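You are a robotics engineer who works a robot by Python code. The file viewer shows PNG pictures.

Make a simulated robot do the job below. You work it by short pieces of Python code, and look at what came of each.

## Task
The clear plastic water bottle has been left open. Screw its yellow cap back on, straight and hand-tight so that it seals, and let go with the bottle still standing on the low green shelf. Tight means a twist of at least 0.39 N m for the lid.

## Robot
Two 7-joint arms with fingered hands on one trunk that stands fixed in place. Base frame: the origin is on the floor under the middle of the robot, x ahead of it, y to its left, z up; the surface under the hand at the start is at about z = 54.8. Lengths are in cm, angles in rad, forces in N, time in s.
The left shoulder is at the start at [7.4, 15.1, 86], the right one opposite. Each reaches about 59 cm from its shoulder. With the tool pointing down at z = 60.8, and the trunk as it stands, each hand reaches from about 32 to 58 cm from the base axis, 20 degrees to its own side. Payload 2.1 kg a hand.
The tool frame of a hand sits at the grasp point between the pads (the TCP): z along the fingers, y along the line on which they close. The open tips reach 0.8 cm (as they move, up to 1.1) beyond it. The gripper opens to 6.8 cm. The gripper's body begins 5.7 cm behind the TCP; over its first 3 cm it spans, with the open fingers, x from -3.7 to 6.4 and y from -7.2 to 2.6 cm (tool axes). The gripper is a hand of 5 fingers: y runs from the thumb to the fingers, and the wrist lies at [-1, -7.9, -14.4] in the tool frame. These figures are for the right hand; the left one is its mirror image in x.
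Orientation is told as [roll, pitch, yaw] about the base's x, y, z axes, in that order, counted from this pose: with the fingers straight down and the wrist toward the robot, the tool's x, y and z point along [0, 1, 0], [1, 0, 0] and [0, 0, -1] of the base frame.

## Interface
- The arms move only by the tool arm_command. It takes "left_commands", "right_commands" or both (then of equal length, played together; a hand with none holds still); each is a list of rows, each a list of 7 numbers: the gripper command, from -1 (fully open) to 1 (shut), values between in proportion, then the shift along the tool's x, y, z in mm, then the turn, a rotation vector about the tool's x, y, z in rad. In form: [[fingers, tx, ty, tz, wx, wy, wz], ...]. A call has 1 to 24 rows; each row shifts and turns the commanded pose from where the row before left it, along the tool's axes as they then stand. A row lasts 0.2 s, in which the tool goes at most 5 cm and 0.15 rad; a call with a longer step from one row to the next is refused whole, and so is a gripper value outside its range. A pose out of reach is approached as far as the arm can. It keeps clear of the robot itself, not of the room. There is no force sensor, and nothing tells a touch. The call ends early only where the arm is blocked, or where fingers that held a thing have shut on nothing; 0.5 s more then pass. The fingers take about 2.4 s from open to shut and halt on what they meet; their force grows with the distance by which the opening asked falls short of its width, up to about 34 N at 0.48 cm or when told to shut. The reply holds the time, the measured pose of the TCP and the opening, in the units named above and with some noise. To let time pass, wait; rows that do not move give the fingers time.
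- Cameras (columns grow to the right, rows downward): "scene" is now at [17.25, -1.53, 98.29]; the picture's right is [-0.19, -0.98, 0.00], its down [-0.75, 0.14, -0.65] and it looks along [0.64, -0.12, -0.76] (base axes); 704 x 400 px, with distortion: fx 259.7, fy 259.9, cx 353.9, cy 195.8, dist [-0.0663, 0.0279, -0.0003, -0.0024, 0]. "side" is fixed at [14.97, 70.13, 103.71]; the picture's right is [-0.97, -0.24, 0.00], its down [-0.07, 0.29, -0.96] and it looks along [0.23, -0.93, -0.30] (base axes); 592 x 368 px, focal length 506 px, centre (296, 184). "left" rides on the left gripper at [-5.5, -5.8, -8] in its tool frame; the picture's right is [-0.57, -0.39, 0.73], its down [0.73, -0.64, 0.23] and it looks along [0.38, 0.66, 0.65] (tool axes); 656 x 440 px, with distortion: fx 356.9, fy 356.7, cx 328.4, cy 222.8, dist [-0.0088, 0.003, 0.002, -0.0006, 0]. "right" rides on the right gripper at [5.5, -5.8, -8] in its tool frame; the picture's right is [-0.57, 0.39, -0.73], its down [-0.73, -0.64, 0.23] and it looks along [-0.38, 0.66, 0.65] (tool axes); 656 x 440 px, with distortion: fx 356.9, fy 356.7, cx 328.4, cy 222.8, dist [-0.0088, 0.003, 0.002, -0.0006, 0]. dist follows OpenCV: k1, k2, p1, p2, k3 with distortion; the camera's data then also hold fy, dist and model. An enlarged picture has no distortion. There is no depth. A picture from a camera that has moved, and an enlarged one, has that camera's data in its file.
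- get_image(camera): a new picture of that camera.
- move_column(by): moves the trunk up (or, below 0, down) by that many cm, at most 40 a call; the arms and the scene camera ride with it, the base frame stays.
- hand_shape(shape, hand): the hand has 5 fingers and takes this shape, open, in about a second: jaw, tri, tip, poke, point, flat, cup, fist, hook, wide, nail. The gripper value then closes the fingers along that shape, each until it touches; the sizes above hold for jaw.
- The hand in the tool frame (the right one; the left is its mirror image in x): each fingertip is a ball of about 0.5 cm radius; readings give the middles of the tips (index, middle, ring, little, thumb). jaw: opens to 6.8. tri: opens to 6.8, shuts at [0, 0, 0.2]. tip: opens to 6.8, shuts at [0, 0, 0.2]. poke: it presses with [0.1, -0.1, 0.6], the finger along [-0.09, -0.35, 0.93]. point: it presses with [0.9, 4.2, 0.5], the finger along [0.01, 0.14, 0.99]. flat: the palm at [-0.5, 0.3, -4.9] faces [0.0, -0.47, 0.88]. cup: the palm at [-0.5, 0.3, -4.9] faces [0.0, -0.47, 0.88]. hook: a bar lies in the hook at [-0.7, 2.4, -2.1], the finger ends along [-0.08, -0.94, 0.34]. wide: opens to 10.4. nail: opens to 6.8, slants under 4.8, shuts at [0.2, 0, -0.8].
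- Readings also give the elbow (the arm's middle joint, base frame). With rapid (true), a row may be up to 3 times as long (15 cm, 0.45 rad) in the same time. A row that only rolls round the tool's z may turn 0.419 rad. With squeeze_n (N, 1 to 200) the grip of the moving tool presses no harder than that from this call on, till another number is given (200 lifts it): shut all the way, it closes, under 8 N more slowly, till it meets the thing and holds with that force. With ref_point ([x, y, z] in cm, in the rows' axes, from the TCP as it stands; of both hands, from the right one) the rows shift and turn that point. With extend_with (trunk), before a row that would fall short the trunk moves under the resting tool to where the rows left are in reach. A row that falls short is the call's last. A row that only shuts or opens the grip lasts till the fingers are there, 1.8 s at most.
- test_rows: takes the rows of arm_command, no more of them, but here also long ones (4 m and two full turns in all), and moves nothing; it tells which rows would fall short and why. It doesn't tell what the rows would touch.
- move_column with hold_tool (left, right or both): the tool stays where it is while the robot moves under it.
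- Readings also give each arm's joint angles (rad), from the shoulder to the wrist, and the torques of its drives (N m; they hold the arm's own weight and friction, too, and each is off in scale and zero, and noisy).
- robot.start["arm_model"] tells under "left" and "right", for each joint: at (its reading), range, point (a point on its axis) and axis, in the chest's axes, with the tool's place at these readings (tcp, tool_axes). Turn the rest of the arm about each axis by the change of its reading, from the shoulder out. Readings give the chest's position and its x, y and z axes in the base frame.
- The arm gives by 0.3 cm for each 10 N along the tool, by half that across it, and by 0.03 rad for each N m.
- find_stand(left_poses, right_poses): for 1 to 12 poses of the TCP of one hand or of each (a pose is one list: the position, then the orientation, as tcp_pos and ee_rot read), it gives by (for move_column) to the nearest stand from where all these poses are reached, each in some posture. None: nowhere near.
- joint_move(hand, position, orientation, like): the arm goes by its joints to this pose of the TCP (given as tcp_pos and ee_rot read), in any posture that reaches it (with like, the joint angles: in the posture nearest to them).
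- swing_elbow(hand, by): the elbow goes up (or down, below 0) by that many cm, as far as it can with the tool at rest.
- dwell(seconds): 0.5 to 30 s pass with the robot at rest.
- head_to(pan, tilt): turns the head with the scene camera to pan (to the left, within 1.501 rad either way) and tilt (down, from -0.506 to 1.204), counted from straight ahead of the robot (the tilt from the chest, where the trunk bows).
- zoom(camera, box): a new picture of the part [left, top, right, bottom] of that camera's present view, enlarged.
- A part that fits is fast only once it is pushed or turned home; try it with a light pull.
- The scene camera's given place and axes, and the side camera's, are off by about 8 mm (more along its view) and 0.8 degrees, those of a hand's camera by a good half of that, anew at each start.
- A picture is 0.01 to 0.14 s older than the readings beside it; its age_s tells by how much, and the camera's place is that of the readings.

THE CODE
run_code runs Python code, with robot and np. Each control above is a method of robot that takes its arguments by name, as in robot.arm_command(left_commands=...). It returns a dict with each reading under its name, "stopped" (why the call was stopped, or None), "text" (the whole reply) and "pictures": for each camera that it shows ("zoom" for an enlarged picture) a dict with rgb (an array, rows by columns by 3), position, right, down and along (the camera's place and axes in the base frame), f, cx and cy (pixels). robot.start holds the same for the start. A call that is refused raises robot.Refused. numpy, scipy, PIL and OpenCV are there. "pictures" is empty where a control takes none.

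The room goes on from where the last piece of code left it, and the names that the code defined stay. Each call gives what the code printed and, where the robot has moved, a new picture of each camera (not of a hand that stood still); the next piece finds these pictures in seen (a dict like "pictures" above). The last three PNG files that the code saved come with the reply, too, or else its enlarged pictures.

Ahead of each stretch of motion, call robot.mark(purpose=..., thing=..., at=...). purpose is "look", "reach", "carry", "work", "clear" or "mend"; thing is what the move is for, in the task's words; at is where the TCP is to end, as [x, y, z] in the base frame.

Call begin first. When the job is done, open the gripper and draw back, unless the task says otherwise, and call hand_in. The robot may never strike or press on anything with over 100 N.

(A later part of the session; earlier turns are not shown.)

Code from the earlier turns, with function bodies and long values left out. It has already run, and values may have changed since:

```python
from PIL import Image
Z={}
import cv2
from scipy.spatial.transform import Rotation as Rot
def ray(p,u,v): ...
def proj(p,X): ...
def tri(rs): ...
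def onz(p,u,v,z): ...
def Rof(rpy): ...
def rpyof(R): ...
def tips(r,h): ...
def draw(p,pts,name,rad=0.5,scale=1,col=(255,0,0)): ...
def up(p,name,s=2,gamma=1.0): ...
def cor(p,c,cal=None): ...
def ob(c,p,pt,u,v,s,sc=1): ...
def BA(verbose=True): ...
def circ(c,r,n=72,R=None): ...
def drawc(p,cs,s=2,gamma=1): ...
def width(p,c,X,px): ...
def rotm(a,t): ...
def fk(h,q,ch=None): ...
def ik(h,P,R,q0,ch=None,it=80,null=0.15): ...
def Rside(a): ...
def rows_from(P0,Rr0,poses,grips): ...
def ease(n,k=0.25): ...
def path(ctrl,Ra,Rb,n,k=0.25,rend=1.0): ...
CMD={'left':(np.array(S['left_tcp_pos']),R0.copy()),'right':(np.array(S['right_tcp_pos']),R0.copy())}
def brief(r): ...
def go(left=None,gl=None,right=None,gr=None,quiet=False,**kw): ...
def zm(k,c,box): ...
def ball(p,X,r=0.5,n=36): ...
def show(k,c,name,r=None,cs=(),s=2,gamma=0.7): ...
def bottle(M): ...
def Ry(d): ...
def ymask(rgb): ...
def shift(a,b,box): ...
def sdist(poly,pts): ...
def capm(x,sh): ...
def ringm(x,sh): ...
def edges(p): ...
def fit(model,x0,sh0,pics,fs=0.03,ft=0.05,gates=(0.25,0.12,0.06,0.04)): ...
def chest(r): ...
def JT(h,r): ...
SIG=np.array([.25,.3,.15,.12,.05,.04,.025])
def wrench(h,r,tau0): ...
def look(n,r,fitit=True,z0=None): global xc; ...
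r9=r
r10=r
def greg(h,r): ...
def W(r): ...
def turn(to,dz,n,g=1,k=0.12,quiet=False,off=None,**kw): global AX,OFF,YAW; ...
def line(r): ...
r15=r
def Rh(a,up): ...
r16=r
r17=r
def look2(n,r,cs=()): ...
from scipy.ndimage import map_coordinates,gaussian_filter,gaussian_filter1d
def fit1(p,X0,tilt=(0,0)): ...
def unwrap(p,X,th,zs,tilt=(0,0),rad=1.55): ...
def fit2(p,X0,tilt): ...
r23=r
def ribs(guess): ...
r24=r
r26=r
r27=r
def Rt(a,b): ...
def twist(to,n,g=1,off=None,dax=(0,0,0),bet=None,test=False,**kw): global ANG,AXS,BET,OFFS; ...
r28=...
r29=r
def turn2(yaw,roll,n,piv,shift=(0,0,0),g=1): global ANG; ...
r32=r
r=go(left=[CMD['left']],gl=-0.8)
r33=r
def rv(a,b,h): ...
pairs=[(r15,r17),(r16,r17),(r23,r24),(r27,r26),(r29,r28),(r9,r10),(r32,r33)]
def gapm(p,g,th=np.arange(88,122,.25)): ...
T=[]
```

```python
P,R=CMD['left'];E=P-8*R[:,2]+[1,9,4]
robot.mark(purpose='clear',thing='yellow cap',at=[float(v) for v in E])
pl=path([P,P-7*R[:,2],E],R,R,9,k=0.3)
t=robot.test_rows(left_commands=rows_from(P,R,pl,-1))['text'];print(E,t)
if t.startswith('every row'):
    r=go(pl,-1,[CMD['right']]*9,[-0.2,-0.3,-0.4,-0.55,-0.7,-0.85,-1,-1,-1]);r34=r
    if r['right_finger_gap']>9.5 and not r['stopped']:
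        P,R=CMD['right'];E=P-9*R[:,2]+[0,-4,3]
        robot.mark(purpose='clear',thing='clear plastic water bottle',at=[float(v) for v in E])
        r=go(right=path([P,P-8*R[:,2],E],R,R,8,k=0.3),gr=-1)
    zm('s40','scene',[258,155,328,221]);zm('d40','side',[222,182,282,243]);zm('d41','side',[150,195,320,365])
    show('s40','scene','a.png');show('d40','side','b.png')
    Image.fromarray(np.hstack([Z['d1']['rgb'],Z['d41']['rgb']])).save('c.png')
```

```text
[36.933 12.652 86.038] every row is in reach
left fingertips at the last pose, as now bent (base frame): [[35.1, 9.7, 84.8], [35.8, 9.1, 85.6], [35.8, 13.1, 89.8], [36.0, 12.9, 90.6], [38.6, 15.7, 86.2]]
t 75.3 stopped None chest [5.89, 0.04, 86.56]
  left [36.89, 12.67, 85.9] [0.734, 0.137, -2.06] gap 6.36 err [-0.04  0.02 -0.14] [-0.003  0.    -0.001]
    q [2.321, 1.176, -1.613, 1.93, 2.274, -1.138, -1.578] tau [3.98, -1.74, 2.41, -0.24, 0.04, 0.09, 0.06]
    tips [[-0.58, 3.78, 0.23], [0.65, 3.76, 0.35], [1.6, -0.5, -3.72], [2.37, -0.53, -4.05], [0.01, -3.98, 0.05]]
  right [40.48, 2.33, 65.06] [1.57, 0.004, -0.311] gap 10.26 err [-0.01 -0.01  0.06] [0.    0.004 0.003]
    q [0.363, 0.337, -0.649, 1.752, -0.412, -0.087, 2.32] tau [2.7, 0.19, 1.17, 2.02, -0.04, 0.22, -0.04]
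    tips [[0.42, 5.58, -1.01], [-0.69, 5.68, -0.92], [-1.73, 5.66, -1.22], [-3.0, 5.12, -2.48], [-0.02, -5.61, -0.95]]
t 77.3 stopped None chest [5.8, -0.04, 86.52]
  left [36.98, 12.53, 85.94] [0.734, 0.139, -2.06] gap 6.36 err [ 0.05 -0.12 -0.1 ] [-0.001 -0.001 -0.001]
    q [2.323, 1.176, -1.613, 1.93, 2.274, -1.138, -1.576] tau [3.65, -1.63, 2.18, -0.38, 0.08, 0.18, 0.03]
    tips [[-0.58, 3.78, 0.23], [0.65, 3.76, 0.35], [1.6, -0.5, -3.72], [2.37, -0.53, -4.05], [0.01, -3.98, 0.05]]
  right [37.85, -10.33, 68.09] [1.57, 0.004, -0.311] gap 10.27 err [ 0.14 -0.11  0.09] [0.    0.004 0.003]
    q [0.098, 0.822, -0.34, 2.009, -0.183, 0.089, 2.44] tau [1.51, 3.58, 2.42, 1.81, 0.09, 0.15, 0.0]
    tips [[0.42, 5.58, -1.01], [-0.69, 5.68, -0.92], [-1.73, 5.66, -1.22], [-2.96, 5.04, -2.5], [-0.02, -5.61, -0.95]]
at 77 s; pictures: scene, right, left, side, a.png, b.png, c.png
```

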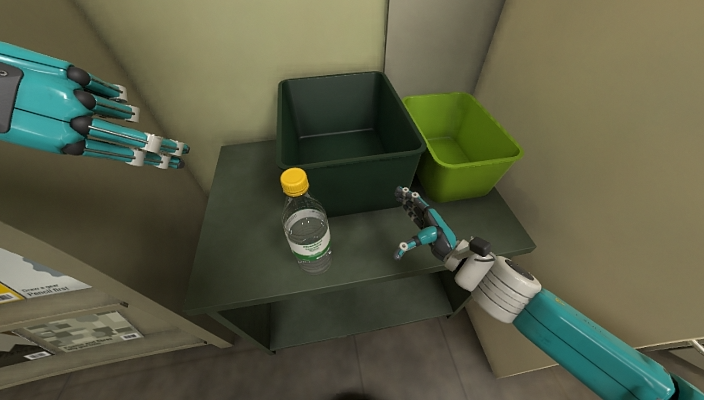

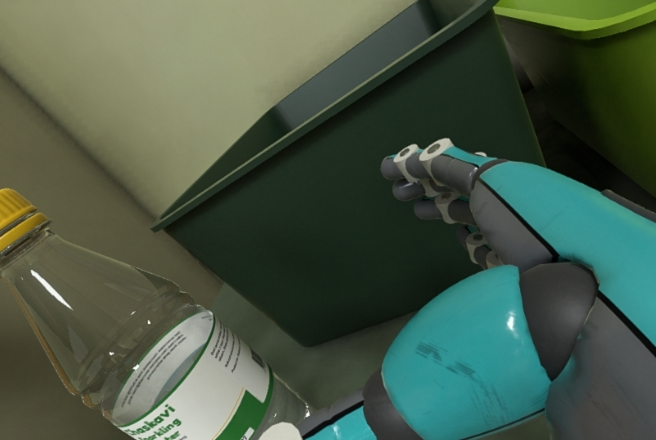

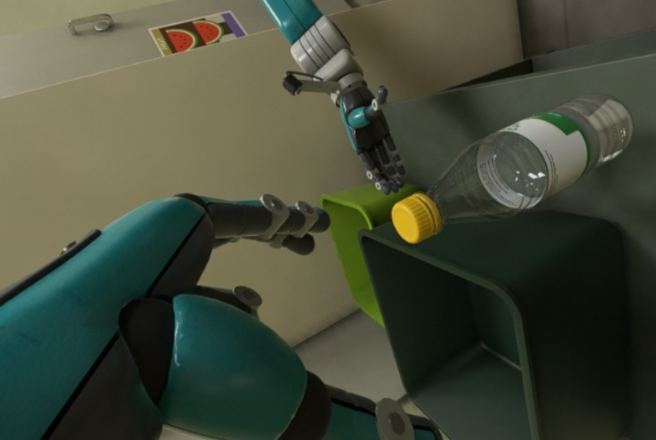

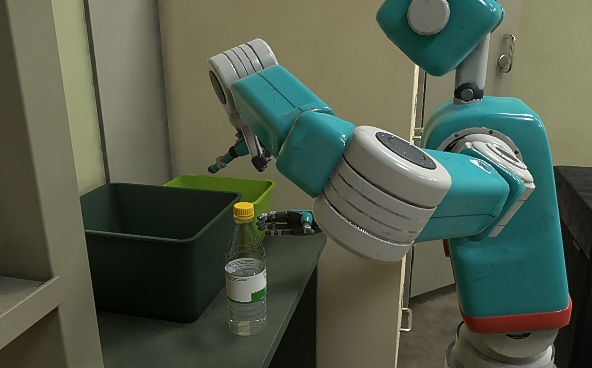

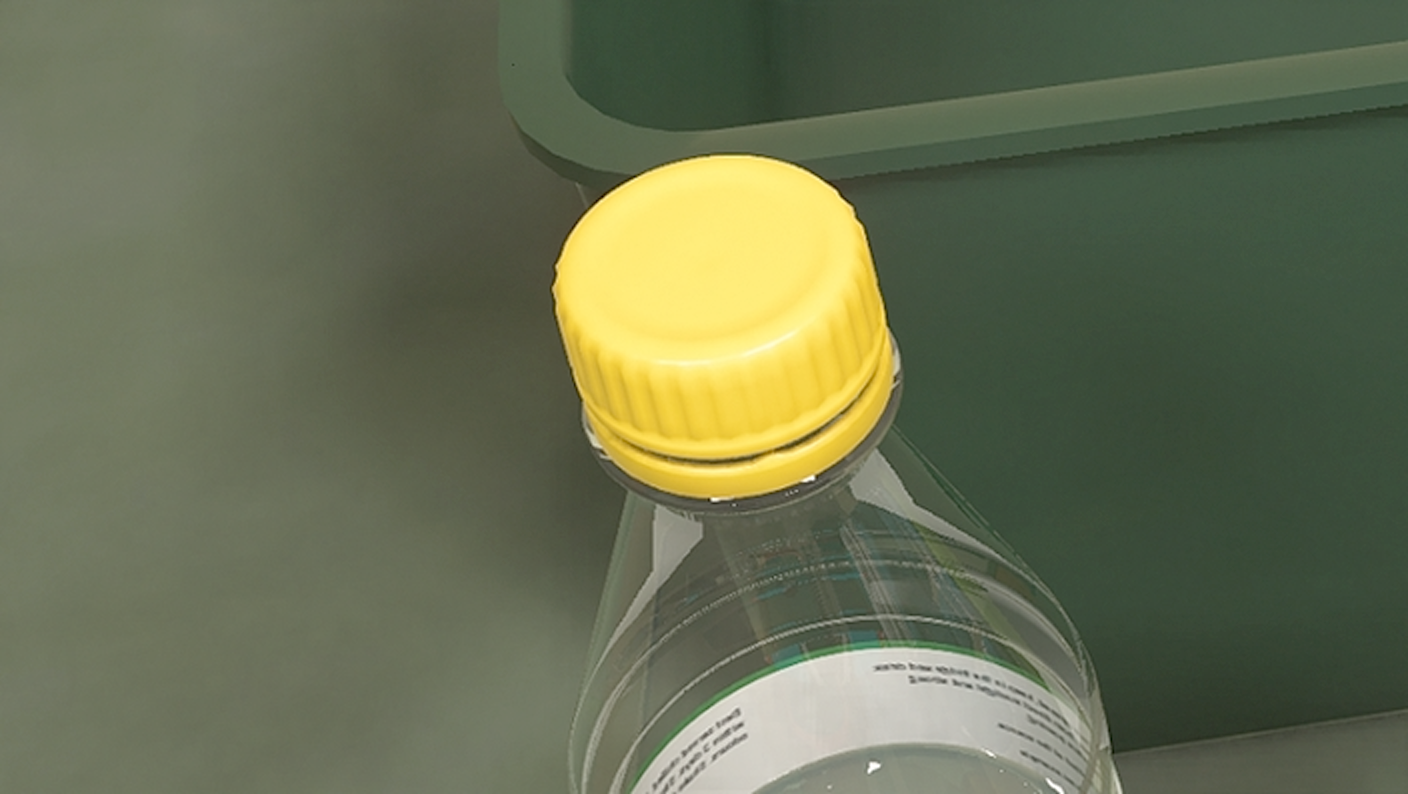

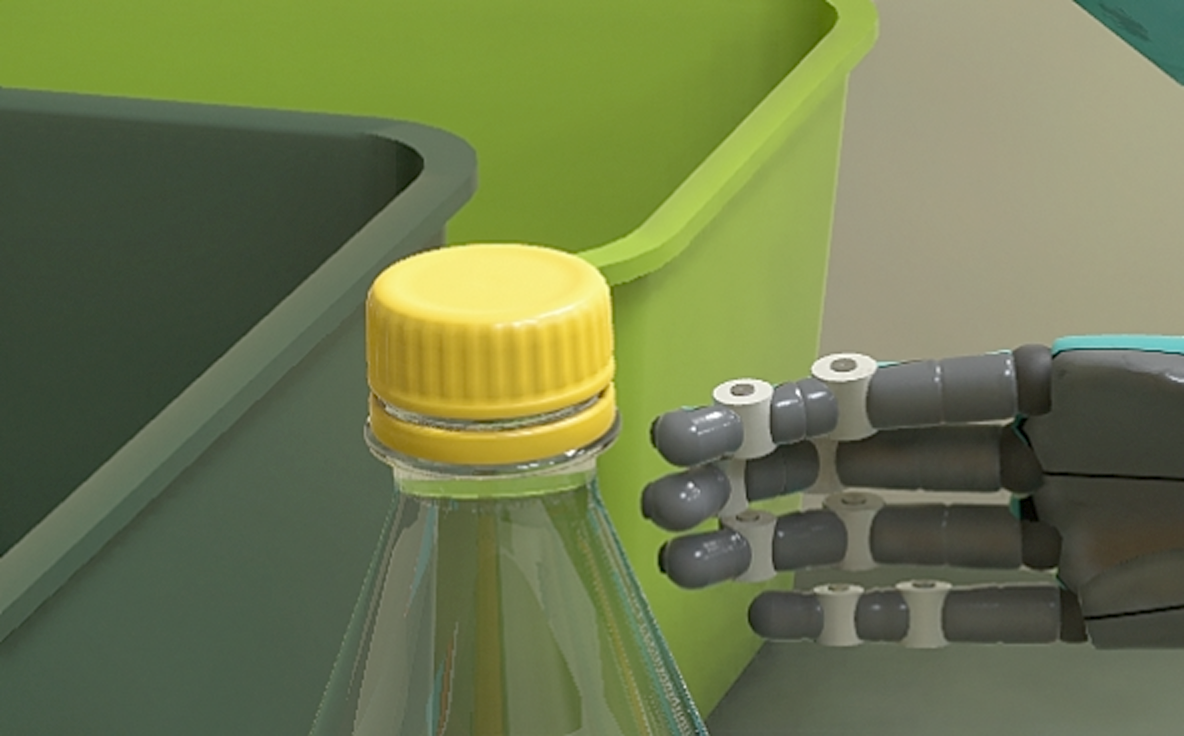

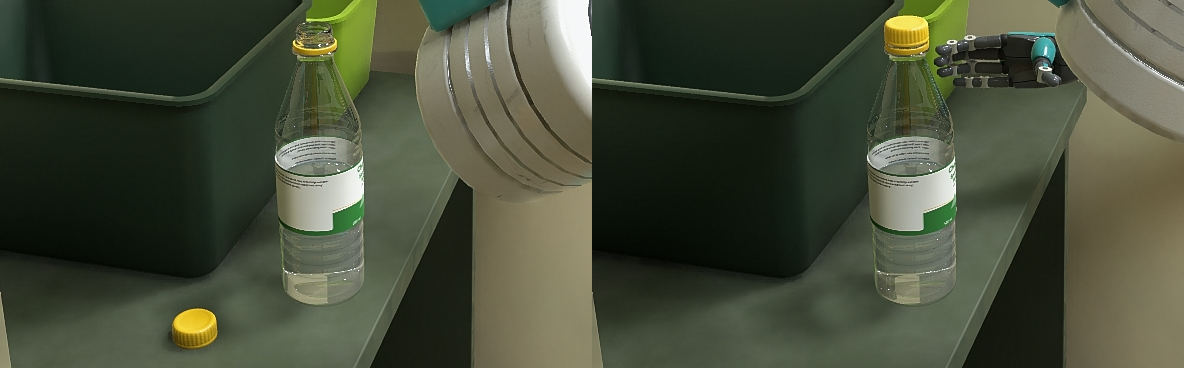

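```python
T=[]
for n,g in {22:[40.52,1.91,75.2],31:[40.52,1.99,75.19],40:[40.4,1.8,75.19]}.items():
    p=cor(Z['s%d'%n],'scene');X=fit1(p,g);U=unwrap(p,X,np.arange(130,250,.1),np.linspace(0.9,-0.7,160));T.append(((U-100)*1.7).clip(0,255))
    print(n,X)
Image.fromarray(np.vstack(T).astype(np.uint8)).save('b.png')
for n,g in {22:[40.45,1.9,75.15],40:[40.33,1.85,75.15]}.items():
    print(n,[gapm(cor(Z['d%d'%n],'side'),g,th)[:2] for th in(np.arange(60,90,.25),np.arange(88,122,.25),np.arange(110,140,.25))])
ribs({22:[40.5,1.9,75.18],31:[40.5,1.9,75.18],40:[40.35,1.85,75.18]})
```

```text
22 [40.517  1.91  75.198]
31 [40.519  1.987 75.19 ]
40 [40.4    1.843 75.184]
22 [(np.float64(0.606), np.float64(0.12)), (np.float64(0.592), np.float64(0.088)), (np.float64(0.596), np.float64(0.088))]
40 [(np.float64(0.608), np.float64(0.124)), (np.float64(0.59), np.float64(0.086)), (np.float64(0.604), np.float64(0.088))]
22 side [40.45   1.899 75.147]
22 scene [40.521  1.911 75.196]
31 side [40.466  1.893 75.177]
31 scene [40.524  1.987 75.187]
40 side [40.331  1.858 75.142]
40 scene [40.376  1.842 75.203]
at 77 s; pictures: b.png, a.png
```

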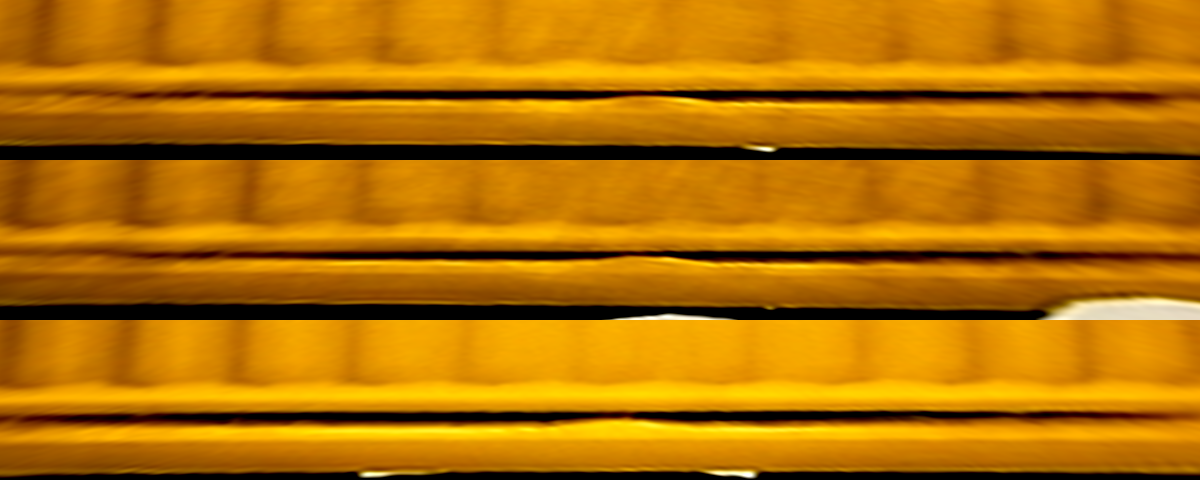

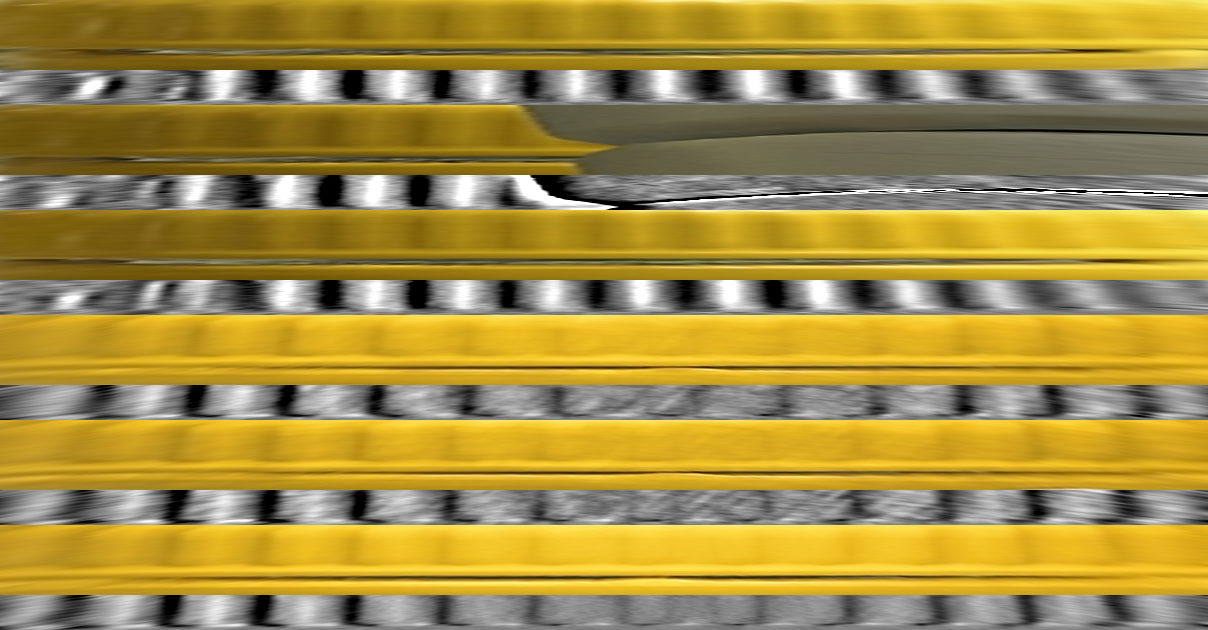

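Request:
hand_in()

```text
Handed in.
```

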